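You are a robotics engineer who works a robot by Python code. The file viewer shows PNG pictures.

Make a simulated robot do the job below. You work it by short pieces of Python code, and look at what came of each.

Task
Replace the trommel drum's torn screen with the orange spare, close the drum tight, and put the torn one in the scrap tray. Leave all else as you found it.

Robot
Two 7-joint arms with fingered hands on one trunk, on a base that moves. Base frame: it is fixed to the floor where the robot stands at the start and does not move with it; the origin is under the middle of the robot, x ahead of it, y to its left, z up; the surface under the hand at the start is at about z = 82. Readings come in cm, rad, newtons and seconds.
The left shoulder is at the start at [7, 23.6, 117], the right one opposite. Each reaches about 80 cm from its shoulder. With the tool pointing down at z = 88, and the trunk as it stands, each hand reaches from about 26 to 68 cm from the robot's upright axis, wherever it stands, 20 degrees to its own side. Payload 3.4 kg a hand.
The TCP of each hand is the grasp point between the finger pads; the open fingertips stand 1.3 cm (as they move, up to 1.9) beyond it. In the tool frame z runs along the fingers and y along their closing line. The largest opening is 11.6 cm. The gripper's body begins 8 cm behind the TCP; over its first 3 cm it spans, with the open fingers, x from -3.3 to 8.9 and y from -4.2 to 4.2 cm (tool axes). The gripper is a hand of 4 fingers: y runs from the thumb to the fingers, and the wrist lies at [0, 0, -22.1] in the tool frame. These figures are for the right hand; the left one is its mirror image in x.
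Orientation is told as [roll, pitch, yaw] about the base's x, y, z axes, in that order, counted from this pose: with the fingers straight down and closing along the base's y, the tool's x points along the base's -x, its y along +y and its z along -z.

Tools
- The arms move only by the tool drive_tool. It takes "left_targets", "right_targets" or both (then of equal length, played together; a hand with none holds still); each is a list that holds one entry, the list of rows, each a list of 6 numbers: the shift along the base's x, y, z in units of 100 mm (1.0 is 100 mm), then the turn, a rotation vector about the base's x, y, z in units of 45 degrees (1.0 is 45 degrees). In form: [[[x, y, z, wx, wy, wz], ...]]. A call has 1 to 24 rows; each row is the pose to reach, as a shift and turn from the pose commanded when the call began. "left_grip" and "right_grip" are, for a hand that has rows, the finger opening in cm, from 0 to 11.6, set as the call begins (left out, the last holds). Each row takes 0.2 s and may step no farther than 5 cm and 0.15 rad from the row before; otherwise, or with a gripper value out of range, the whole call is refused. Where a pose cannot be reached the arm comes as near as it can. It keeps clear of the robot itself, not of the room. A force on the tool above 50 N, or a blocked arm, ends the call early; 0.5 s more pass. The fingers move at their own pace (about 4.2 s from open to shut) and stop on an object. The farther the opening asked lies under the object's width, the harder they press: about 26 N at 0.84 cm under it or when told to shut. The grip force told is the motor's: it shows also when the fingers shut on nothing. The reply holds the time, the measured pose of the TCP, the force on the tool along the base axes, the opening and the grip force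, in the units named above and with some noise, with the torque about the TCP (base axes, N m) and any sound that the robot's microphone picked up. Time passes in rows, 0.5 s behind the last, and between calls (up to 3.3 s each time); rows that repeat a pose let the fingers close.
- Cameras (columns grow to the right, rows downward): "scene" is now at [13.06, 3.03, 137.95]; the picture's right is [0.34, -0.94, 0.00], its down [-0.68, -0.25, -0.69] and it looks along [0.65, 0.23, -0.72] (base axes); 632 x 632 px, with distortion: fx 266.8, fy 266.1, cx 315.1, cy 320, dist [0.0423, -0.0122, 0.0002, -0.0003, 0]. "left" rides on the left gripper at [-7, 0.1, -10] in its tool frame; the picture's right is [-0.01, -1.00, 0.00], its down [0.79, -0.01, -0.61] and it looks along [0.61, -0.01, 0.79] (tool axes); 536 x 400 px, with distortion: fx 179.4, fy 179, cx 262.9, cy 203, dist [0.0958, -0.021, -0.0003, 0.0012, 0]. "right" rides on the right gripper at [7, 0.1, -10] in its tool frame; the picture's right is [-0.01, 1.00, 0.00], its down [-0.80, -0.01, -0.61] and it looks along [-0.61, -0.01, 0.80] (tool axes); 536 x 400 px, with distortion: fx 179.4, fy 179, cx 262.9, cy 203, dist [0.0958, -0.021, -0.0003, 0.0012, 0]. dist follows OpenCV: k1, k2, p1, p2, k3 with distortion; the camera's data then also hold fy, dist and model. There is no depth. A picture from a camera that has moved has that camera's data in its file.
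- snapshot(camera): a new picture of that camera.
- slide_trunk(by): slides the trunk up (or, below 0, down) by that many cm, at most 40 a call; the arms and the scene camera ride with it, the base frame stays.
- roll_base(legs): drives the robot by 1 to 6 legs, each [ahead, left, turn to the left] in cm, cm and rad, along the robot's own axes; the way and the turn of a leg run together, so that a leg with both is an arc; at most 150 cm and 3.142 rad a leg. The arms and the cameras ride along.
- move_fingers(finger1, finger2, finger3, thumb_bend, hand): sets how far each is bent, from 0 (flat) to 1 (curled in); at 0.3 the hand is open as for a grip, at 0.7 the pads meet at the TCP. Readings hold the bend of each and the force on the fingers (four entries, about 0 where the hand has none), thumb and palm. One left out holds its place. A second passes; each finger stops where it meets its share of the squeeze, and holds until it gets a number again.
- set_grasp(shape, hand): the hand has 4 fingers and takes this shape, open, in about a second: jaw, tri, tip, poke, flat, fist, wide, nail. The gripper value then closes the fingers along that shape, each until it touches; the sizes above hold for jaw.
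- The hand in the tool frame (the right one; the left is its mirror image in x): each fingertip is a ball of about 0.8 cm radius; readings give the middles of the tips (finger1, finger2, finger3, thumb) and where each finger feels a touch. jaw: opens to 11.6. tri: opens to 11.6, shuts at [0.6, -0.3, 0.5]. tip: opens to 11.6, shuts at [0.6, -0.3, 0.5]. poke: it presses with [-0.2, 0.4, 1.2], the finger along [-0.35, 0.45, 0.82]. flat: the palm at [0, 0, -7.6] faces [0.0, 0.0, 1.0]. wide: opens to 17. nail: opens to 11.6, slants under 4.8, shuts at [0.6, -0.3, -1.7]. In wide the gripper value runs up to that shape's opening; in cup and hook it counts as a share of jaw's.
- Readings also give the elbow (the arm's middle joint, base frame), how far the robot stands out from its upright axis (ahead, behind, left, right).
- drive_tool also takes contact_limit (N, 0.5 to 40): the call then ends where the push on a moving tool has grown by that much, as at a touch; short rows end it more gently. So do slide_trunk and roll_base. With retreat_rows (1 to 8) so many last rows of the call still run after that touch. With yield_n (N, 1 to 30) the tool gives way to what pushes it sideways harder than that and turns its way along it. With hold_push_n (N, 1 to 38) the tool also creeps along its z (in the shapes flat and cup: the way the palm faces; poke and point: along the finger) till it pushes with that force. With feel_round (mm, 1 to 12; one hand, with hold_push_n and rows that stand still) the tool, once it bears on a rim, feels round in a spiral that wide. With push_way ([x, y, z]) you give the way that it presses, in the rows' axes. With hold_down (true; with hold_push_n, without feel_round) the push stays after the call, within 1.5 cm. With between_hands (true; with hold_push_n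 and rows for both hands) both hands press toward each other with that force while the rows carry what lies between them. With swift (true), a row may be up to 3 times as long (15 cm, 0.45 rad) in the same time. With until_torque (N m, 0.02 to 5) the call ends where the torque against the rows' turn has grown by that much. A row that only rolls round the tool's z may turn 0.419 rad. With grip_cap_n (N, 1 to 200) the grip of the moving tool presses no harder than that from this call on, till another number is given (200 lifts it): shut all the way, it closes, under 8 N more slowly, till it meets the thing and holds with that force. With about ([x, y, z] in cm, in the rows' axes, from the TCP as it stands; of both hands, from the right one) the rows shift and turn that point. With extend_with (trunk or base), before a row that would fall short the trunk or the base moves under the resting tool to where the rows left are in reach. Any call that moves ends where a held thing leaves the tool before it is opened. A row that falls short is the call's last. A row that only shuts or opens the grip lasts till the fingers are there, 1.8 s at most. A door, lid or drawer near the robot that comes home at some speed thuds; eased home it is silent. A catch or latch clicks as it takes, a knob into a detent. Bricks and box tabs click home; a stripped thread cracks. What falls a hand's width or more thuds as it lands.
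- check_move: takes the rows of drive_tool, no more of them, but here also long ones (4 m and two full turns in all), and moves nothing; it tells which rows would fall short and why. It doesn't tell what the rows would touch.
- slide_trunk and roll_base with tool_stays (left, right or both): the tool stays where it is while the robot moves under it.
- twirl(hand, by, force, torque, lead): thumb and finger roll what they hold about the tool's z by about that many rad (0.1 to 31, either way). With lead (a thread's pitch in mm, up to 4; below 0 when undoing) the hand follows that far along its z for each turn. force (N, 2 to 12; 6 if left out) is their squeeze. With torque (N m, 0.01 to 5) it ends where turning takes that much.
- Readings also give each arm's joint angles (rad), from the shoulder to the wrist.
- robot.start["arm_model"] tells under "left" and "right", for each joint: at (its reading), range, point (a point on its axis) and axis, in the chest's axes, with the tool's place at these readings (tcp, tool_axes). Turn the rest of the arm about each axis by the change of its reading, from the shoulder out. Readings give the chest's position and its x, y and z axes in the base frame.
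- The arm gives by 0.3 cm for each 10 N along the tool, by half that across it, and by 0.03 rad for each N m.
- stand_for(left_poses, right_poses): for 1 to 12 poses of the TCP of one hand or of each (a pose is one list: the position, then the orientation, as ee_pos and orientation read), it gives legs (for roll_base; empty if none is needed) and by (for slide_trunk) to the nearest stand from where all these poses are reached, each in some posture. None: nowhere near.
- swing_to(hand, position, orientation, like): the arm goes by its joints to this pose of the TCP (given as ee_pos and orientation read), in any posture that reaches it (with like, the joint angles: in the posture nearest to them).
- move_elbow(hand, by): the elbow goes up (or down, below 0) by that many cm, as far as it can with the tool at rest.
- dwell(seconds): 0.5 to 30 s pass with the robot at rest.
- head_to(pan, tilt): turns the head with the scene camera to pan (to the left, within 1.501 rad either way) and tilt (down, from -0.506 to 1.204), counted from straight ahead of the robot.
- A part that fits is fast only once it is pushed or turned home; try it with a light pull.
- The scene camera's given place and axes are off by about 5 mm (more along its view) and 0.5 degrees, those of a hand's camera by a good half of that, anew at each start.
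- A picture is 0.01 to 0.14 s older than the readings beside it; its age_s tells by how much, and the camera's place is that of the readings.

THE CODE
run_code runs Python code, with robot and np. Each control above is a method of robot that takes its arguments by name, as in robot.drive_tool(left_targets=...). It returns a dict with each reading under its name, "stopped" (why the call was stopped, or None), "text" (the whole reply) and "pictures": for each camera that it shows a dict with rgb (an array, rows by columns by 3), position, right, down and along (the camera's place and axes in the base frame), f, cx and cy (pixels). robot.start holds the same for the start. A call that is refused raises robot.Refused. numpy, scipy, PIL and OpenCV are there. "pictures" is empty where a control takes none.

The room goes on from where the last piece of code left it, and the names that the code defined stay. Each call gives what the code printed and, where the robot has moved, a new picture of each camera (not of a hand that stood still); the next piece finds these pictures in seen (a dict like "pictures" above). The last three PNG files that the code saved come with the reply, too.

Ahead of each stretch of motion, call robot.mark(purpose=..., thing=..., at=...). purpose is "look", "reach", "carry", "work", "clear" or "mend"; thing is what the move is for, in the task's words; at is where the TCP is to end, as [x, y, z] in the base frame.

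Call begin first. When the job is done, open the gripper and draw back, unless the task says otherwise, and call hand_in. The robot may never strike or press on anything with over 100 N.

Request:
begin()

```text
The code runs in /workdir/runs/start0.
t: 0.0
left_ee_pos: [34.06, 45.71, 104.56]
left_orientation: [0.0, -0.001, 0.001]
left_force: [0.1, 0.6, -0.2]
left_torque: [0.0, 0.01, -0.02]
left_finger_gap: 11.6
left_grasp_force: 0.0
left_shape: jaw
left_bend: [0.3, 0.3, 0.3, 0.3]
left_finger forces: [0.1, 0.1, 0.0, 0.0, 0.0, 0.1]
left_fingertips: [[-1.93, 6.55, 0.44], [1.91, 6.55, 0.53], [1.85, -6.63, 0.53], [-1.83, -6.62, 0.51]]
left_joint angles: [0.461, 2.108, -0.454, 2.004, -1.108, 1.433, -1.41]
left_elbow: [3.34, 47.66, 129.39]
right_ee_pos: [34.72, 1.95, 104.71]
right_orientation: [-0.001, 0.0, -0.001]
right_force: [1.1, -0.2, 0.0]
right_torque: [0.02, 0.02, 0.01]
right_finger_gap: 11.6
right_grasp_force: 0.1
right_shape: jaw
right_bend: [0.3, 0.3, 0.3, 0.3]
right_finger forces: [0.0, 0.1, 0.0, 0.0, 0.0, 0.0]
right_fingertips: [[1.9, 6.55, 0.51], [-1.97, 6.59, 0.49], [-1.96, -6.61, 0.55], [1.86, -6.56, 0.45]]
right_joint angles: [1.422, 0.175, -1.129, 1.876, 1.55, -2.009, 0.093]
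right_elbow: [34.15, -25.7, 114.05]
trunk travel left (down, up): [-67.6, 26.4]
robot x, y, heading: [-0.27, 0.24, 0.005]
stands out: [43.6, 26.3, 54.7, 32.1]
chest position: [0.37, 0.22, 116.96]
chest axes: [[1.0, 0.0, -0.002], [0.0, 1.0, -0.0016], [0.002, 0.0016, 1.0]]
head pan, tilt: [0.346, 0.806]
at 0 s; pictures: scene, right, left
```

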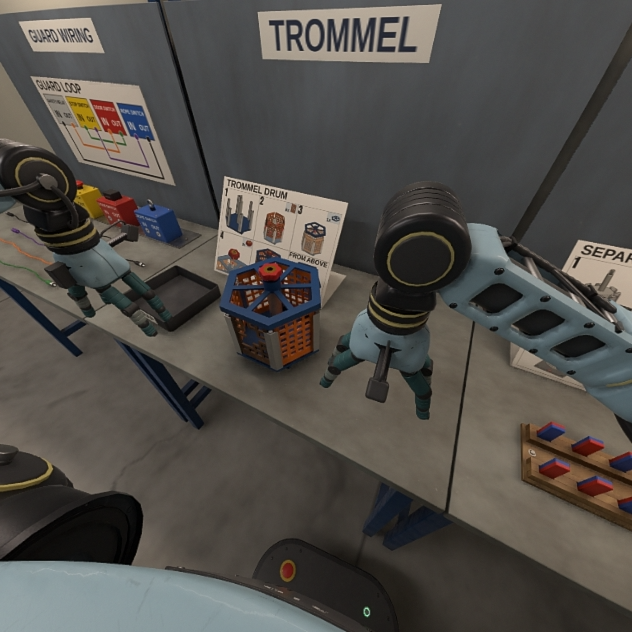

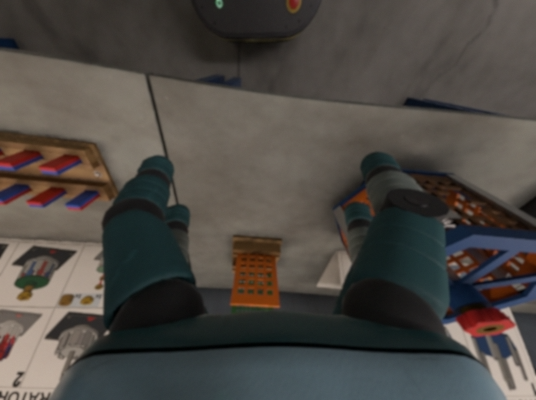

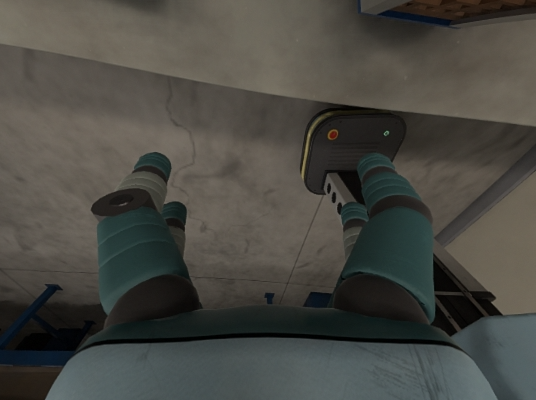

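```python
import numpy as np, cv2
from PIL import Image
print(robot.start.keys())
P=robot.start['pictures']
for k,v in P.items():
    print(k,{a:(b if a!='rgb' else b.shape) for a,b in v.items()})
def crop(pic,box,s,name):
    im=Image.fromarray(pic['rgb'] if isinstance(pic,dict) else pic).crop(box)
    im=im.resize((int(im.width*s),int(im.height*s)),Image.LANCZOS); im.save(name)
crop(P['scene'],(200,165,360,385),5,'a.png')
crop(P['scene'],(210,170,355,290),8,'b.png')
print(robot.start['arm_model'])
```

```text
dict_keys(['stopped', 'text', 't', 'left_ee_pos', 'left_orientation', 'left_force', 'left_torque', 'left_finger_gap', 'left_grasp_force', 'left_shape', 'left_bend', 'left_finger forces', 'left_fingertips', 'left_joint angles', 'left_elbow', 'right_ee_pos', 'right_orientation', 'right_force', 'right_torque', 'right_finger_gap', 'right_grasp_force', 'right_shape', 'right_bend', 'right_finger forces', 'right_fingertips', 'right_joint angles', 'right_elbow', 'trunk travel left (down, up)', 'robot x, y, heading', 'stands out', 'chest position', 'chest axes', 'head pan, tilt', 'pictures', 'arm_model'])
scene {'position': array([ 13.06,   3.03, 137.95]), 'right': array([ 3.391e-01, -9.408e-01,  8.000e-04]), 'down': array([-0.6802, -0.2458, -0.6906]), 'along': array([ 0.6499,  0.2336, -0.7233]), 'f': 266.8, 'cx': 315.1, 'cy': 320.0, 'fy': 266.1, 'dist': array([ 0.0423, -0.0122,  0.0002, -0.0003,  0.    ]), 'model': 'radial', 'age_s': 0.05, 'rgb': (632, 632, 3)}
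right {'position': array([ 27.8 ,   2.04, 114.9 ]), 'right': array([ 0.0088,  1.    , -0.0012]), 'down': array([ 0.7949, -0.0062,  0.6067]), 'along': array([ 0.6066, -0.0063, -0.7949]), 'f': 179.4, 'cx': 262.9, 'cy': 203.0, 'fy': 179.0, 'dist': array([ 0.0958, -0.021 , -0.0003,  0.0012,  0.    ]), 'model': 'radial', 'age_s': 0.046, 'rgb': (400, 536, 3)}
left {'position': array([ 41.14,  45.7 , 114.42]), 'right': array([ 9.7e-03, -1.0e+00, -5.0e-04]), 'down': array([-0.7954, -0.0079,  0.6061]), 'along': array([-0.6061, -0.0055, -0.7954]), 'f': 179.4, 'cx': 262.9, 'cy': 203.0, 'fy': 179.0, 'dist': array([ 0.0958, -0.021 , -0.0003,  0.0012,  0.    ]), 'model': 'radial', 'age_s': 0.053, 'rgb': (400, 536, 3)}
{'left': {'at': [0.46147, 2.10853, -0.45379, 2.00434, -1.10916, 1.43361, -1.41092], 'range': [[-1.15192, 2.96706], [-0.40143, 2.56563], [-2.56563, 2.56563], [0.03491, 2.51327], [-2.86234, 2.86234], [-2.00713, 2.00713], [-3.00197, 3.00197]], 'point': [[6.77, 16.73, 0.05], [6.77, 23.42, 0.06], [4.89, 30.46, 3.83], [3.29, 47.54, 12.81], [13.37, 48.52, 12.79], [33.57, 45.28, 10.03], [33.59, 45.3, 4.53]], 'axis': [[0.0, -1.0, -0.0016], [0.8945, -0.0007, 0.4471], [0.229, -0.8582, -0.4595], [-0.0469, 0.4618, -0.8858], [-0.9785, 0.1568, 0.1336], [0.1587, 0.9873, 0.0034], [-0.0036, -0.0028, 1.0]], 'slides': [False, False, False, False, False, False, False], 'tcp': [33.64, 45.34, -12.11], 'tool_axes': [[-1.0, -0.0006, -0.0036], [-0.0006, 1.0, 0.0028], [0.0036, 0.0028, -1.0]]}, 'right': {'at': [1.42279, 0.17523, -1.1294, 1.87693, 1.54933, -2.0087, 0.09338], 'range': [[-1.15192, 2.96706], [-0.40143, 2.56563], [-2.56563, 2.56563], [0.03491, 2.51327], [-2.86234, 2.86234], [-2.00713, 2.00713], [-3.00197, 3.00197]], 'point': [[6.77, -17.1, 0.0], [6.77, -23.79, -0.02], [14.76, -25.22, -1.19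], [34.04, -26.01, -2.79], [36.06, -16.96, 1.3], [34.29, 1.63, 10.08], [34.31, 1.64, 4.58]], 'axis': [[0.0, -1.0, -0.0016], [-0.1455, 0.0016, -0.9894], [0.9742, -0.1741, -0.1436], [0.0579, -0.4221, 0.9047], [-0.0856, 0.9008, 0.4257], [0.9957, 0.093, 0.0034], [0.0032, 0.0022, -1.0]], 'slides': [False, False, False, False, False, False, False], 'tcp': [34.36, 1.67, -12.06], 'tool_axes': [[-1.0, 0.0002, -0.0032], [0.0001, 1.0, 0.0022], [0.0032, 0.0022, -1.0]]}}
at 0 s; pictures: a.png, b.png
```

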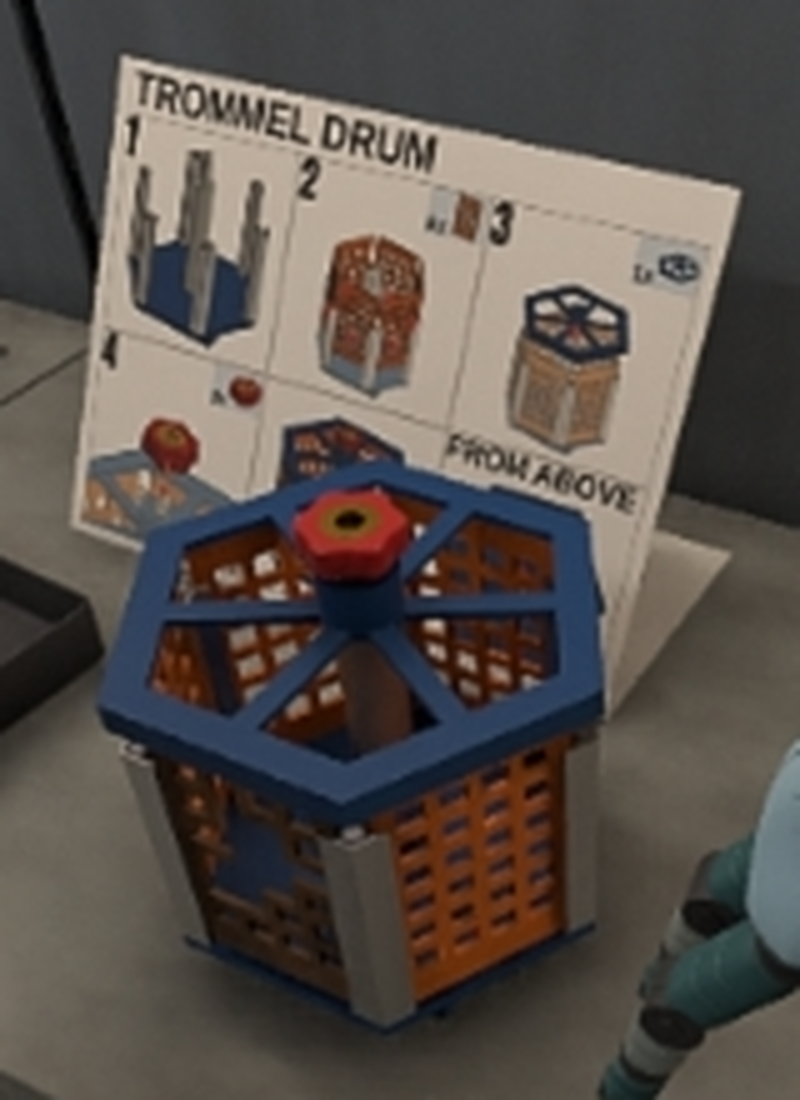

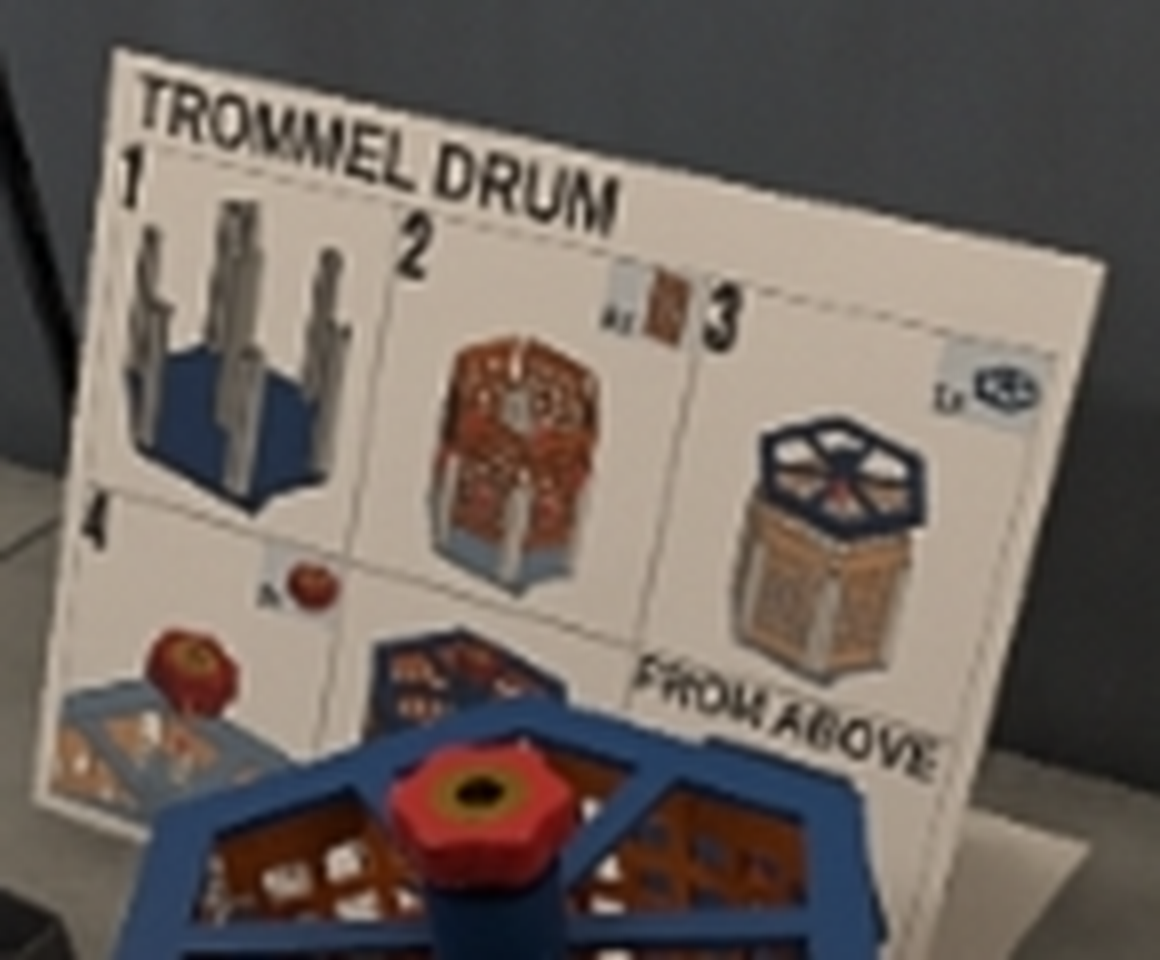

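```python
from scipy.spatial.transform import Rotation as Rot
from scipy.optimize import least_squares
np.set_printoptions(precision=3,suppress=True)
def K(p): return np.array([[p['f'],0,p['cx']],[0,p.get('fy',p['f']),p['cy']],[0,0,1.]])
def Rc(p): return np.array([p['right'],p['down'],p['along']],float)
def ray(p,uv):
    n=cv2.undistortPointsIter(np.array([[uv]],float),K(p),np.array(p['dist'],float),None,None,(3,100,1e-9))[0,0]
    d=Rc(p).T@np.array([n[0],n[1],1.]); return d/np.linalg.norm(d)
def onz(p,uv,z):
    d=ray(p,uv); o=np.array(p['position'],float); return o+d*(z-o[2])/d[2]
def proj(p,X):
    X=np.atleast_2d(np.array(X,float)); c=(X-np.array(p['position']))@Rc(p).T
    uv,_=cv2.projectPoints(c,np.zeros(3),np.zeros(3),K(p),np.array(p['dist'],float)); return uv[:,0]
def tri(obs):
    A=np.zeros((3,3));b=np.zeros(3)
    for p,uv in obs:
        d=ray(p,uv);M=np.eye(3)-np.outer(d,d);A+=M;b+=M@np.array(p['position'])
    X=np.linalg.solve(A,b)
    return X,[np.round(proj(p,X)[0]-uv,1) for p,uv in obs]
def snap(cam,n=6):
    ps=[]
    for i in range(n):
        r=robot.snapshot(camera=cam); ps.append(r['pictures'][cam])
    p=dict(ps[-1]); p['rgb']=np.clip(np.mean([q['rgb'].astype(float) for q in ps],0)+.5,0,255).astype(np.uint8)
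    for k in ['position','right','down','along']: p[k]=np.mean([q[k] for q in ps],0)
    return p
from PIL import ImageDraw
def view(p,box,s,name,grid=10,gamma=0.75,pts=None,lines=None):
    a=(255*(p['rgb']/255.)**gamma).astype(np.uint8)
    im=Image.fromarray(a).crop(box); im=im.resize((int(im.width*s),int(im.height*s)),Image.BICUBIC)
    d=ImageDraw.Draw(im)
    f=lambda u,v:((u-box[0]+.5)*s,(v-box[1]+.5)*s)
    if grid:
        for u in range(-(-box[0]//grid)*grid,box[2],grid):
            x,_=f(u,0); d.line([(x,0),(x,8)],fill=(255,255,0)); d.text((x+2,8),str(u),fill=(255,255,0))
            for v in range(-(-box[1]//grid)*grid,box[3],grid):
                x,y=f(u,v); d.ellipse([x-1,y-1,x+1,y+1],fill=(0,255,0))
        for v in range(-(-box[1]//grid)*grid,box[3],grid):
            _,y=f(0,v); d.line([(0,y),(8,y)],fill=(255,255,0)); d.text((10,y-5),str(v),fill=(255,255,0))
    if pts is not None:
        for u,v in proj(p,pts):
            x,y=f(u,v); d.ellipse([x-3,y-3,x+3,y+3],outline=(0,255,255))
    if lines is not None:
        for L in lines:
            L=np.array(L,float); Q=np.concatenate([np.linspace(L[i],L[i+1],8) for i in range(len(L)-1)])
            d.line([f(u,v) for u,v in proj(p,Q)],fill=(0,255,255))
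    im.save(name)
S0=snap('scene');R0=snap('right');L0=snap('left')
r=robot.snapshot(camera='scene');print(r['text'])
view(S0,(210,245,335,380),8,'a.png')
view(R0,(200,215,320,325),8,'b.png')
view(R0,(320,160,536,400),4.5,'c.png',grid=20)
```

```text
taken
at 0 s; pictures: a.png, b.png, c.png
```

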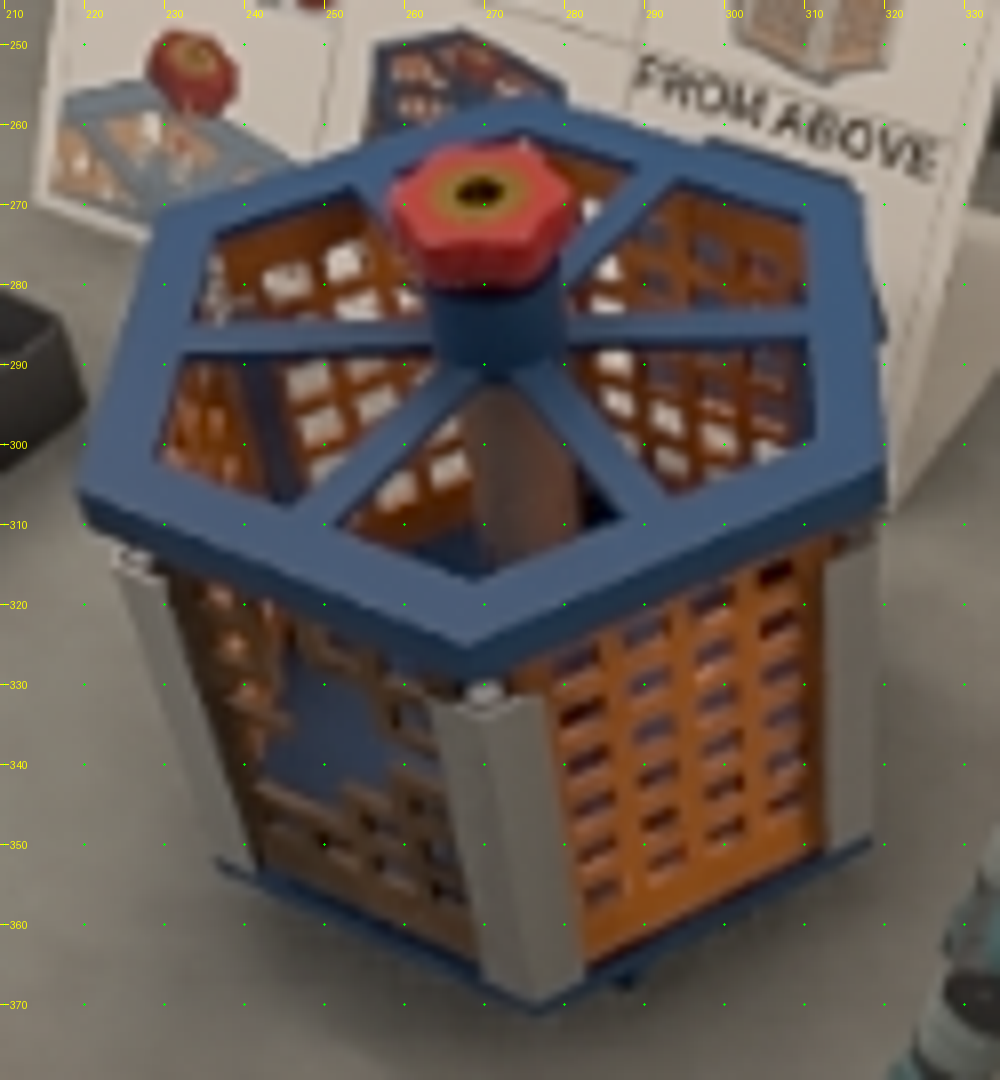

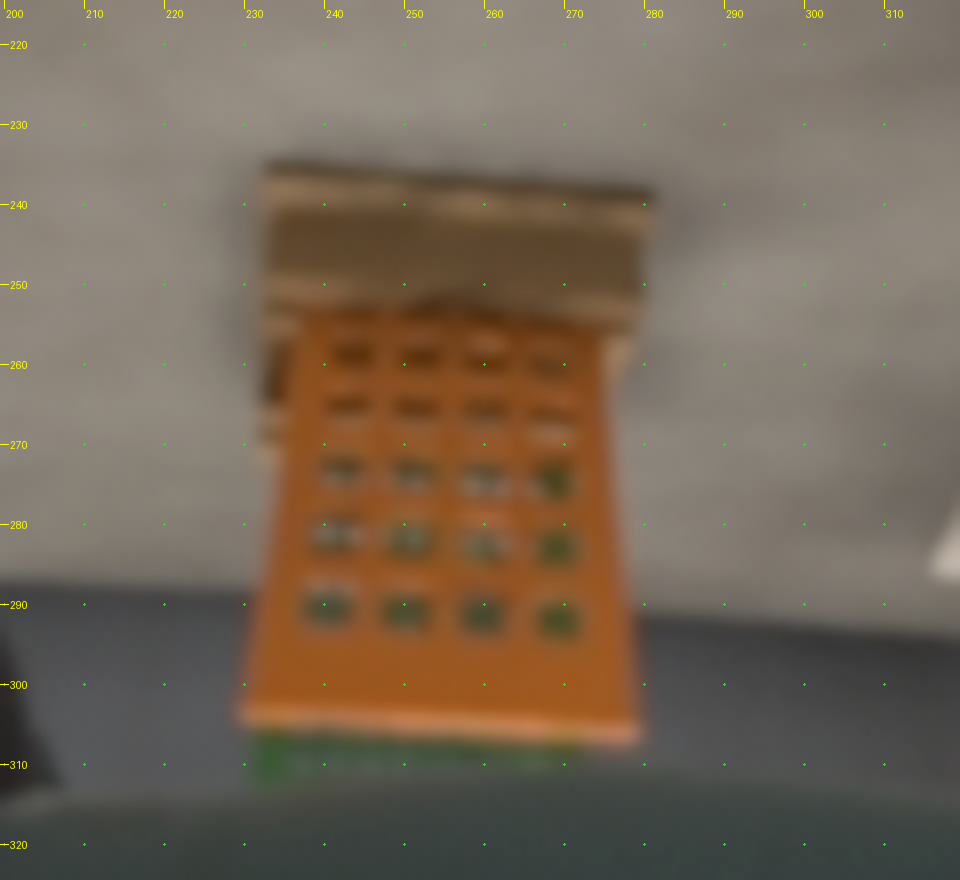

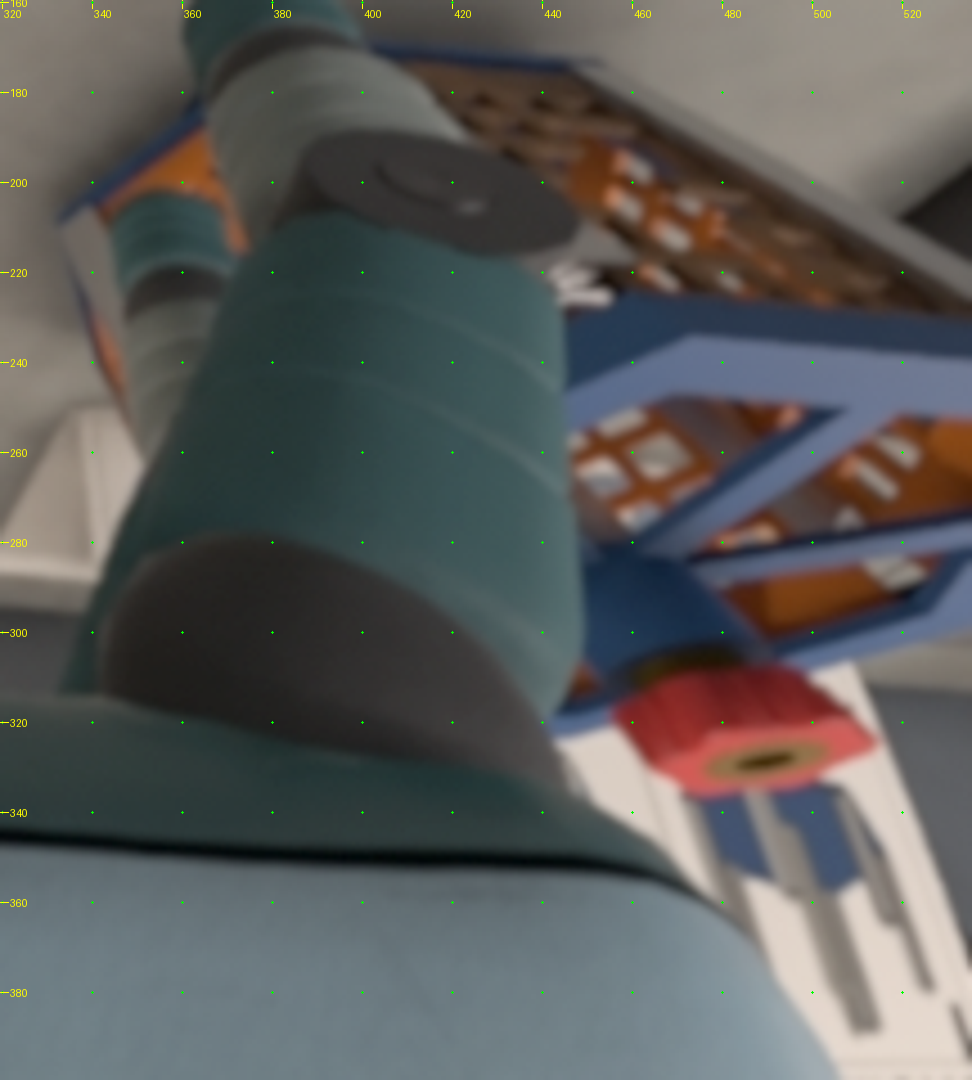

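```python
print('knob',tri([(S0,(269.4,268.5)),(R0,(489.3,328.5))]))
print('lid near corner',tri([(S0,(267.7,325.3)),(R0,(472.5,234.3))]))
print('base left corner',tri([(S0,(236.5,352)),(R0,(454,173.5))]))
print('base right corner',tri([(S0,(318.5,349.5)),(R0,(332.5,208.5))]))
for z in (82,83,84):
  print(z,[onz(S0,u,z) for u in [(236.5,352),(276.5,371),(318.5,349.5)]])
for z in (96,97,98):
  print(z,[onz(S0,u,z) for u in [(219.3,305.5),(267.7,325.3),(320,302),(316.5,268),(275,256.5),(229.7,271)]])
print('tray',[onz(S0,u,84.5) for u in [(176,265),(220,288),(170,322),(130,292)]])
print('table edge',[onz(S0,u,82) for u in [(100,330),(200,383),(445,513),(600,595)]])
print('table edge',[onz(R0,u,82) for u in [(147,73),(300,98),(450,113)]])
print('seam',tri([(S0,(446.5,513)),(R0,(147,73.5))]))
print('rack',[onz(R0,u,82) for u in [(232.5,234.5),(281,238)]])
for z in (93,94,95): print('spare top',[onz(R0,u,z) for u in [(229.5,303.7),(279.5,306)]])
print('card',[onz(S0,u,82) for u in [(214,270),(321,309),(346,275)]])
view(S0,(100,150,420,470),3,'a.png',grid=20)
view(L0,(300,0,536,120),4,'b.png',grid=20)
```

```text
knob (array([ 52.586,  27.105, 105.77 ]), [array([ 0.3, -0.2]), array([ 0.4, -0.5])])
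lid near corner (array([ 41.999,  22.716, 101.285]), [array([ 0.6, -1. ]), array([ 0.8, -2.2])])
base left corner (array([43.82 , 34.313, 85.565]), [array([ 0.3, -1. ]), array([ 0.1, -1.5])])
base right corner (array([49.674, 15.188, 87.744]), [array([ 0.6, -0.8]), array([ 0.4, -1.2])])
82 [array([45.609, 36.349, 82.   ]), array([43.862, 24.114, 82.   ]), array([53.554, 16.628, 82.   ])]
83 [array([45.027, 35.753, 83.   ]), array([43.312, 23.738, 83.   ]), array([52.83 , 16.385, 83.   ])]
84 [array([44.445, 35.158, 84.   ]), array([42.761, 23.361, 84.   ]), array([52.106, 16.142, 84.   ])]
96 [array([47.646, 38.665, 96.   ]), array([45.851, 25.543, 96.   ]), array([56.594, 17.473, 96.   ]), array([68.971, 22.747, 96.   ]), array([70.147, 35.515, 96.   ]), array([59.891, 43.643, 96.   ])]
97 [array([46.822, 37.816, 97.   ]), array([45.069, 25.006, 97.   ]), array([55.557, 17.129, 97.   ]), array([67.638, 22.277, 97.   ]), array([68.786, 34.741, 97.   ]), array([58.775, 42.675, 97.   ])]
98 [array([45.997, 36.966, 98.   ]), array([44.288, 24.469, 98.   ]), array([54.519, 16.785, 98.   ]), array([66.305, 21.807, 98.   ]), array([67.426, 33.966, 98.   ]), array([57.658, 41.706, 98.   ])]
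tray [array([69.406, 73.52 , 84.5  ]), array([64.016, 52.757, 84.5  ]), array([46.986, 57.119, 84.5  ]), array([53.138, 76.788, 84.5  ])]
table edge [array([39.761, 75.205, 82.   ]), array([34.894, 39.541, 82.   ]), array([ 28.279, -14.875,  82.   ]), array([ 25.786, -35.922,  82.   ])]
table edge [array([ 29.407, -14.574,  82.   ]), array([32.331,  7.728, 82.   ]), array([35.336, 31.272, 82.   ])]
seam (array([ 29.591, -16.565,  77.867]), [array([ 0.7, -0.3]), array([ 0.5, -0.7])])
rack [array([63.369, -6.373, 82.   ]), array([64.844,  6.553, 82.   ])]
spare top [array([76.998, -7.   , 93.   ]), array([78.387,  5.878, 93.   ])]
spare top [array([74.752, -6.587, 94.   ]), array([76.077,  5.703, 94.   ])]
spare top [array([72.505, -6.174, 95.   ]), array([73.768,  5.527, 95.   ])]
card [array([74.138, 62.612, 82.   ]), array([68.267, 20.986, 82.   ]), array([87.214, 18.369, 82.   ])]
at 0 s; pictures: a.png, b.png
```

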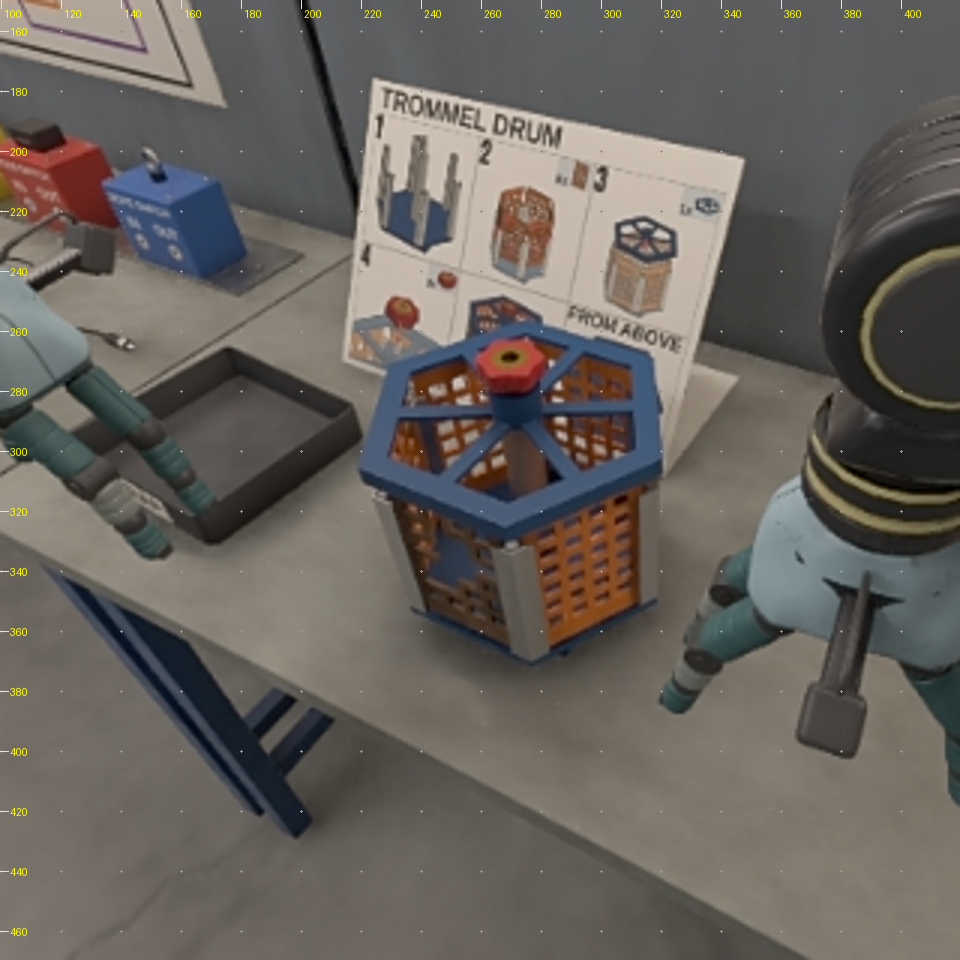

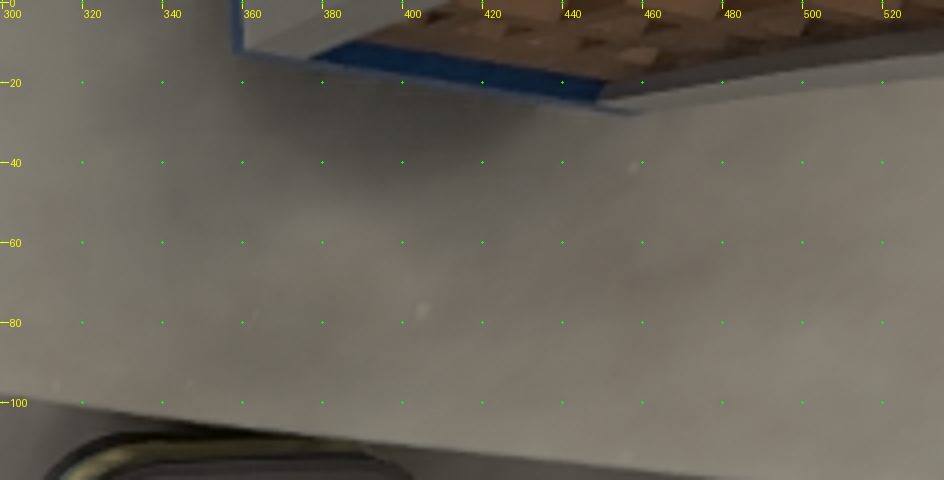

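```python
print('base left corner',tri([(S0,(236.5,352)),(R0,(454,173.5)),(L0,(358,12.3))]))
print('base near corner',tri([(S0,(276.5,371)),(L0,(460.5,27.5))]))
def pert(p,e):
    q=dict(p); R=Rot.from_rotvec(Rc(p).T@np.array(e[3:6])).as_matrix()
    q['position']=np.array(p['position'])+Rc(p).T@np.array(e[:3])
    for k in ['right','down','along']: q[k]=R@np.array(p[k])
    return q
def hexpt(c,R,z,th,k): a=th+k*np.pi/3; return np.array([c[0]+R*np.cos(a),c[1]+R*np.sin(a),z])
# corner 0 = near (approx 205 deg); ccw
def res(x):
    c=x[:2];th,Rb,zb,Rl,zl,zk=x[2:8]
    s=pert(S0,x[8:14]);r=pert(R0,x[14:20]);l=pert(L0,x[20:26])
    o=[]
    for k,u in {-1:(219.3,305.5),0:(267.7,325.3),1:(320,302),2:(316.5,268),3:(275,256.5),4:(229.7,271)}.items(): o+=list((proj(s,hexpt(c,Rl,zl,th,k))[0]-u)/.6)
    for k,u in {-1:(236.5,352),0:(276.5,371),1:(318.5,349.5)}.items(): o+=list((proj(s,hexpt(c,Rb,zb,th,k))[0]-u)/.6)
    for k,u in {-1:(454,173.5),1:(332.5,208.5)}.items(): o+=list((proj(r,hexpt(c,Rb,zb,th,k))[0]-u)/1)
    for k,u in {-1:(358,12.3),0:(460.5,27.5)}.items(): o+=list((proj(l,hexpt(c,Rb,zb,th,k))[0]-u)/1)
    o+=list((proj(r,hexpt(c,Rl,zl,th,0))[0]-(472.5,234.3))/1)
    o+=list((proj(s,[*c,zk])[0]-(269.4,268.5))/.5)+list((proj(r,[*c,zk])[0]-(489.3,328.5))/.7)
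    o+=list(x[8:14]/[.3,.3,.5,.006,.006,.006])+list(x[14:20]/[.2,.2,.3,.004,.004,.004])+list(x[20:26]/[.2,.2,.3,.004,.004,.004])
    return np.array(o)
x0=np.r_[52.5,27,np.radians(203),11,85,11.5,101,105.7,np.zeros(18)]
f=least_squares(res,x0);print(f.x,np.degrees(f.x[2]));print(f.fun);print(np.sqrt(np.diag(np.linalg.inv(f.jac.T@f.jac)))[:8])
```

```text
base left corner (array([44.665, 35.285, 84.393]), [array([-0.3, -1.8]), array([-2.6, -0.4]), array([-1.5,  4.4])])
base near corner (array([43.23 , 23.281, 83.952]), [array([ 1.2, -1.4]), array([-4.5,  4.5])])
[ 54.05   28.251   3.538  11.787  84.564  11.949 100.617 105.234  -0.049
  -0.293   0.049   0.006  -0.003  -0.001  -0.075   0.021   0.108   0.001
  -0.001   0.001  -0.022   0.068   0.284  -0.002  -0.002   0.001] 202.7391325621424
[-0.098 -0.147  0.371 -0.818 -0.215  0.339  0.592  1.304 -0.258 -0.65
 -0.599  0.13   0.173  0.711  0.209 -0.455  0.028 -0.582  0.226 -0.202
  0.003  0.007  0.283 -0.269 -0.337  0.475 -0.024  0.019 -0.234 -0.108
 -0.242  0.127 -0.165 -0.978  0.098  1.001 -0.486 -0.17  -0.374  0.103
  0.359  0.19  -0.186  0.232 -0.11   0.342  0.946 -0.39  -0.527  0.251]
[0.235 0.197 0.005 0.104 0.311 0.11  0.24  0.238]
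at 0 s; pictures: none, as the robot has not moved
```

```python
view(L0,(280,90,536,400),3.5,'a.png',grid=20,gamma=.55)
view(S0,(100,330,520,632),2.5,'b.png',grid=20,gamma=.55)
view(R0,(0,0,536,140),2.2,'c.png',grid=20,gamma=.55)
print('estop',tri([(S0,(288,571)),(L0,(332.5,134.5)),(R0,(294,3))]))
print('led',tri([(S0,(367,611.5)),(L0,(386.5,133)),(R0,(219,2))]))
th=np.radians(-7.3)
r=robot.stand_for(left_poses=[[54,28.2,104,0,0,0],[44.5,29.5,98,0,0,np.pi/2+th],[44.5,29.5,115,0,0,np.pi/2+th],[57,64,90,0,0,np.pi/2],[42,48,83.5,0,0,0]],right_poses=[[54,28.2,102,0,0,0],[44.5,29.5,98,0,0,np.pi/2+th],[44.5,29.5,115,0,0,np.pi/2+th],[67,0,96,0,0,np.pi/2+th],[47,-2,85,0,0,0]])
print(r)
```

```text
estop (array([13.304, 11.83 , 22.45 ]), [array([ 0.5, -4.2]), array([-0.9,  0.6]), array([-1.5, -2.8])])
led (array([ 13.248, -13.185,  22.34 ]), [array([ 0.5, -3.8]), array([-1.5,  1.2]), array([-1.5, -1.1])])
{'stopped': None, 'text': 'legs: [[15.0, 15.0, 0.0]]\nby: 10.0', 'legs': [[15.0, 15.0, 0.0]], 'by': 10.0, 'pictures': {}}
at 0 s; pictures: scene, a.png, b.png, c.png
```

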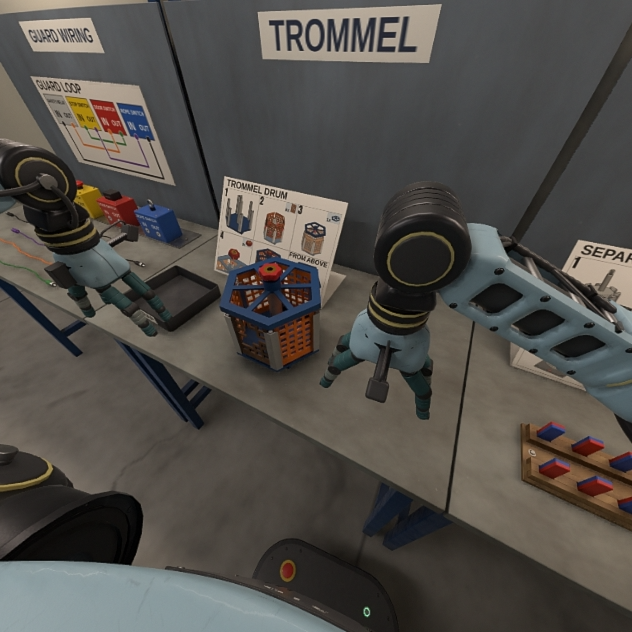

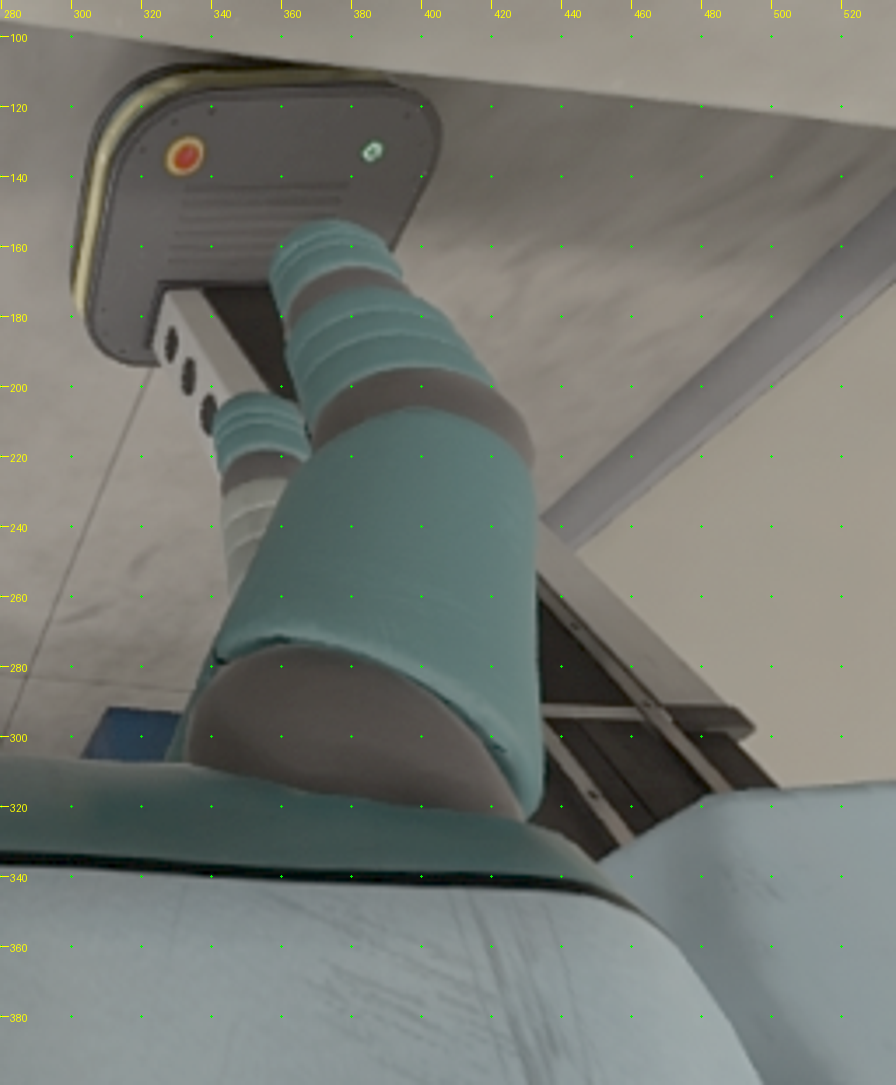

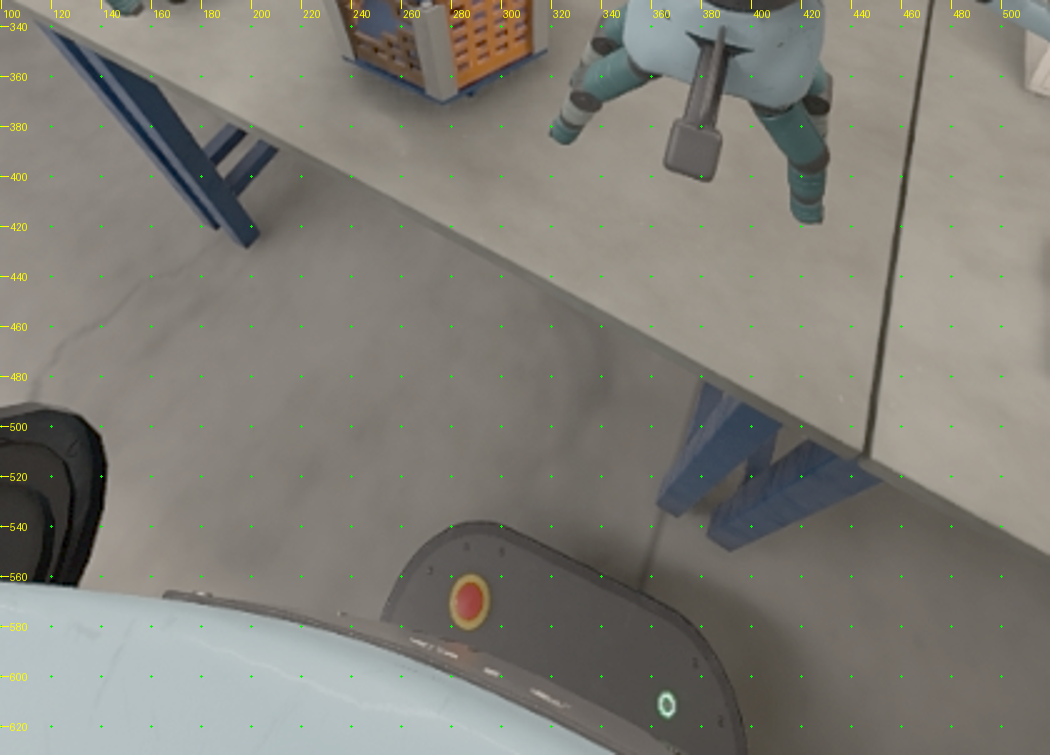

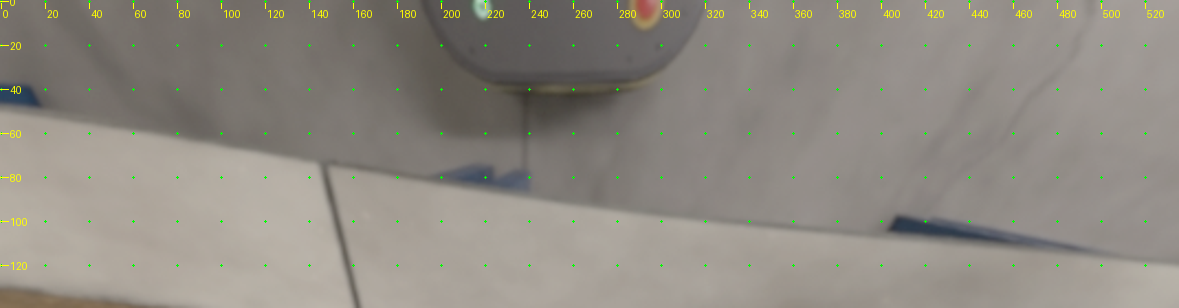

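```python
S0c=pert(S0,f.x[8:14]);R0c=pert(R0,f.x[14:20]);L0c=pert(L0,f.x[20:26])
print('legs',[onz(S0c,u,0) for u in [(363,531),(371,537),(391,550),(199,429),(203,424)]])
print('base front',[onz(S0c,u,21) for u in [(320,550),(350,565)]])
print('seam',tri([(S0c,(446.5,512)),(R0c,(147,73.5))]))
for z in (80,81,82):
  E=[onz(S0c,u,z) for u in [(200,380.5),(300,432.5),(445,511)]]+[onz(R0c,u,z) for u in [(147,73.5),(300,96),(400,105.5)]]+[onz(L0c,u,z) for u in [(300,99),(400,110),(500,122)]]
  print(z,[round(e[0]*np.cos(th)+e[1]*np.sin(th),2) for e in E])
AM=robot.start['arm_model']
D0=np.diag([-1.,1,-1])
def fk(h,q,all=False):
    m=AM[h];R=np.eye(3);t=np.zeros(3);pts=[]
    for i in range(7):
        p=np.array(m['point'][i]);a=np.array(m['axis'][i]);a=a/np.linalg.norm(a)
        pts.append(R@p+t)
        Ri=Rot.from_rotvec(a*(q[i]-m['at'][i])).as_matrix()
        t=R@(p-Ri@p)+t;R=R@Ri
    T=R@np.array(m['tcp'])+t;A=R@np.array(m['tool_axes']).T
    return (T,A,pts) if all else (T,A)
def Rz(a): return Rot.from_euler('z',a).as_matrix()
def Rt(o): return Rot.from_euler('xyz',o).as_matrix()@D0
def ik(h,pos,o,chest,head,q0=None):
    m=AM[h];lo,hi=np.array(m['range']).T
    p=Rz(-head)@(np.array(pos)-chest);A=Rz(-head)@Rt(o)
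    q0=np.clip(np.array(m['at'] if q0 is None else q0),lo+.02,hi-.02);mid=(lo+hi)/2
    def r(q):
        T,B=fk(h,q);return np.r_[(T-p),20*Rot.from_matrix(B@A.T).as_rotvec(),.1*((q-mid)/(hi-lo)*2)**3]
    s=least_squares(r,q0,bounds=(lo,hi),max_nfev=200)
    el=Rz(head)@fk(h,s.x,True)[2][3]+chest
    return s.x,round(np.linalg.norm(s.fun[:6]),2),el
for chest,head in [((14,19,135),th),((14,19,131),th)]:
  print(chest)
  for h,L in {'left':[[54,28.2,104,0],[54,28.2,104,1.5],[44.5,29.5,98,np.pi/2+th],[44.5,29.5,116,np.pi/2+th],[57,64,90,np.pi/2],[42,48,83.5,0]],'right':[[54,28.2,102,0],[44.5,29.5,98,np.pi/2+th],[44.5,29.5,116,np.pi/2+th],[67,0,96,np.pi/2+th],[67,0,110,np.pi/2+th],[47,-2,85,0]]}.items():
    for w in L: print(h,w,*ik(h,w[:3],[0,0,w[3]],np.array(chest,float),head))
```

```text
legs [array([33.993, -9.766,  0.   ]), array([ 33.282, -13.149,   0.   ]), array([ 32.163, -21.156,   0.   ]), array([45.498, 78.055,  0.   ]), array([48.318, 77.743,  0.   ])]
base front [array([21.248,  4.395, 21.   ]), array([21.179, -5.749, 21.   ])]
seam (array([ 29.535, -15.284,  80.639]), [array([ 0.3, -0.1]), array([ 0.2, -0.3])])
80 [np.float64(31.2), np.float64(31.37), np.float64(31.43), np.float64(31.34), np.float64(31.11), np.float64(30.98), np.float64(30.79), np.float64(31.0), np.float64(30.9)]
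81 [np.float64(30.89), np.float64(31.05), np.float64(31.11), np.float64(31.23), np.float64(31.01), np.float64(30.88), np.float64(30.91), np.float64(31.11), np.float64(31.01)]
82 [np.float64(30.57), np.float64(30.73), np.float64(30.79), np.float64(31.12), np.float64(30.9), np.float64(30.78), np.float64(31.02), np.float64(31.22), np.float64(31.13)]
(14, 19, 135)
left [54, 28.2, 104, 0] [-1.129  2.529  0.789  2.081 -1.471  0.958 -0.151] 0.0 [ 47.434  52.494 143.365]
left [54, 28.2, 104, 1.5] [-1.129  2.529  0.789  2.082 -1.471  0.958  1.35 ] 0.0 [ 47.43   52.495 143.373]
left [44.5, 29.5, 98, np.float64(1.4433872913993104)] [ 1.147  0.924 -1.74   2.329 -2.111  1.393  1.476] 0.0 [ 43.013  59.191 126.965]
left [44.5, 29.5, 116, np.float64(1.4433872913993104)] [-0.699  2.341  0.883  2.487 -1.189  1.144  1.396] 0.0 [ 40.515  57.425 149.744]
left [57, 64, 90, 1.5707963267948966] [ 0.544  1.388 -1.136  1.491 -1.704  0.983  0.23 ] 0.0 [ 31.948  66.96  129.279]
left [42, 48, 83.5, 0] [ 0.172  1.327 -1.178  2.036 -2.403  0.896 -0.498] 0.0 [ 29.62   66.744 126.259]
right [54, 28.2, 102, 0] [ 1.315 -0.21  -1.656  1.214  1.347 -1.458 -0.251] 0.0 [ 43.825  -0.247 128.191]
right [44.5, 29.5, 98, np.float64(1.4433872913993104)] [ 1.159 -0.188 -1.719  1.482  1.174 -1.476 -1.422] 0.0 [ 42.491  -0.659 124.111]
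right [44.5, 29.5, 116, np.float64(1.4433872913993104)] [ 1.801 -0.189 -1.633  1.611  1.796 -1.459 -1.362] 0.0 [ 44.156  -0.859 140.893]
right [67, 0, 96, np.float64(1.4433872913993104)] [ 1.234  0.348 -1.573  1.086  1.34  -1.324 -2.374] 0.0 [ 41.845 -15.235 126.195]
right [67, 0, 110, np.float64(1.4433872913993104)] [ 1.562  0.439 -1.652  1.284  1.588 -1.489 -2.297] 0.0 [ 42.305 -17.719 134.566]
right [47, -2, 85, 0] [ 0.663  0.77  -1.408  1.793  0.821 -1.262 -0.608] 0.0 [ 29.113 -24.044 118.244]
(14, 19, 131)
left [54, 28.2, 104, 0] [-1.031  2.492  0.825  2.116 -1.373  1.029 -0.195] 0.0 [ 46.165  53.473 141.302]
left [54, 28.2, 104, 1.5] [-1.03   2.492  0.824  2.117 -1.373  1.029  1.306] 0.0 [ 46.159  53.472 141.314]
left [44.5, 29.5, 98, np.float64(1.4433872913993104)] [ 1.3    0.943 -1.754  2.403 -1.977  1.424  1.505] 0.0 [ 43.691  59.477 125.712]
left [44.5, 29.5, 116, np.float64(1.4433872913993104)] [-0.594  2.317  0.936  2.456 -1.035  1.228  1.326] 0.0 [ 38.649  58.11  146.949]
left [57, 64, 90, 1.5707963267948966] [ 0.511  1.475 -1.036  1.594 -1.678  1.054  0.247] 0.0 [ 30.848  67.672 127.396]
left [42, 48, 83.5, 0] [-1.152  2.069  0.     2.206 -2.399  0.518  0.001] 1.58 [ 39.738  63.535 133.827]
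right [54, 28.2, 102, 0] [ 1.443 -0.201 -1.663  1.263  1.473 -1.471 -0.224] 0.0 [ 44.525  -0.583 127.446]
right [44.5, 29.5, 98, np.float64(1.4433872913993104)] [ 1.313 -0.192 -1.721  1.545  1.321 -1.469 -1.373] 0.0 [ 43.85   -0.742 123.93 ]
right [44.5, 29.5, 116, np.float64(1.4433872913993104)] [ 1.912 -0.183 -1.593  1.586  1.908 -1.485 -1.392] 0.0 [ 43.343  -0.918 139.806]
right [67, 0, 96, np.float64(1.4433872913993104)] [ 1.325  0.39  -1.6    1.174  1.406 -1.374 -2.337] 0.0 [ 42.091 -16.382 124.536]
right [67, 0, 110, np.float64(1.4433872913993104)] [ 1.655  0.44  -1.667  1.288  1.661 -1.537 -2.299] 0.0 [ 42.218 -17.747 132.927]
right [47, -2, 85, 0] [ 0.79   0.831 -1.474  1.916  0.903 -1.309 -0.547] 0.0 [ 30.063 -25.458 116.733]
at 0 s; pictures: none, as the robot has not moved
```

```python
def show(r,hands=('left','right'),full=False):
    print('t',r.get('t'),'stopped:',r['stopped'])
    for h in hands:
        if h+'_ee_pos' in r:
            print(h,'pos',r[h+'_ee_pos'],'ori',r[h+'_orientation'],'F',r[h+'_force'],'T',r[h+'_torque'],'gap',r[h+'_finger_gap'],'grip',r[h+'_grasp_force'],'ff',r[h+'_finger forces'])
            if full: print('   q',r[h+'_joint angles'],'elbow',r[h+'_elbow'],'tips',r[h+'_fingertips'])
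    ex=[k for k in r if k not in robot.start]
    for k in ex: print('  ',k,':',r[k])
robot.mark(purpose='reach',thing='trommel drum',at=[47.7,17.5,120.7])
r=robot.slide_trunk(by=16);show(r)
r=robot.roll_base(legs=[[12,20.5,-0.13]]);print(r['text'])
last=r
```

```text
t 2.4 stopped: None
left pos [34.01, 45.64, 120.45] ori [-0.002, 0.001, 0.002] F [-0.3, -0.2, 0.8] T [0.0, 0.01, -0.01] gap 11.6 grip 0.0 ff [0.0, 0.0, 0.0, 0.0, 0.0, 0.0]
right pos [34.81, 1.86, 120.69] ori [-0.001, 0.002, -0.001] F [1.8, 0.1, -0.4] T [-0.02, 0.01, 0.0] gap 11.6 grip 0.1 ff [0.0, 0.0, 0.1, 0.0, 0.0, 0.0]
t: 5.0
left_ee_pos: [52.65, 60.39, 120.64]
left_orientation: [0.001, 0.001, -0.128]
left_force: [0.1, -0.1, 0.3]
left_torque: [0.01, 0.01, 0.01]
left_finger_gap: 11.6
left_grasp_force: 0.1
left_shape: jaw
left_bend: [0.3, 0.3, 0.3, 0.3]
left_finger forces: [0.1, 0.0, 0.0, 0.0, 0.0, 0.0]
left_fingertips: [[-1.93, 6.55, 0.44], [1.91, 6.55, 0.53], [1.85, -6.63, 0.53], [-1.83, -6.62, 0.51]]
left_joint angles: [0.464, 2.108, -0.454, 2.005, -1.108, 1.436, -1.41]
left_elbow: [22.89, 66.4, 145.83]
right_ee_pos: [47.76, 17.19, 120.77]
right_orientation: [0.0, 0.002, -0.128]
right_force: [0.3, -0.4, 0.0]
right_torque: [-0.01, -0.01, 0.0]
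right_finger_gap: 11.6
right_grasp_force: 0.1
right_shape: jaw
right_bend: [0.3, 0.3, 0.3, 0.3]
right_finger forces: [0.1, 0.0, 0.0, 0.0, 0.0, 0.1]
right_fingertips: [[1.9, 6.55, 0.51], [-1.97, 6.59, 0.49], [-1.96, -6.61, 0.55], [1.86, -6.56, 0.45]]
right_joint angles: [1.424, 0.176, -1.129, 1.876, 1.552, -2.009, 0.094]
right_elbow: [43.75, -10.62, 130.06]
trunk travel left (down, up): [-83.6, 10.4]
robot x, y, heading: [13.52, 19.67, -0.124]
stands out: [43.5, 26.3, 54.6, 32.2]
chest position: [13.36, 19.54, 133.01]
chest axes: [[0.9918, -0.1274, -0.0014], [0.1274, 0.9918, -0.0006], [0.0014, 0.0004, 1.0]]
head pan, tilt: [0.346, 0.806]
at 5 s; pictures: scene, right, left
```

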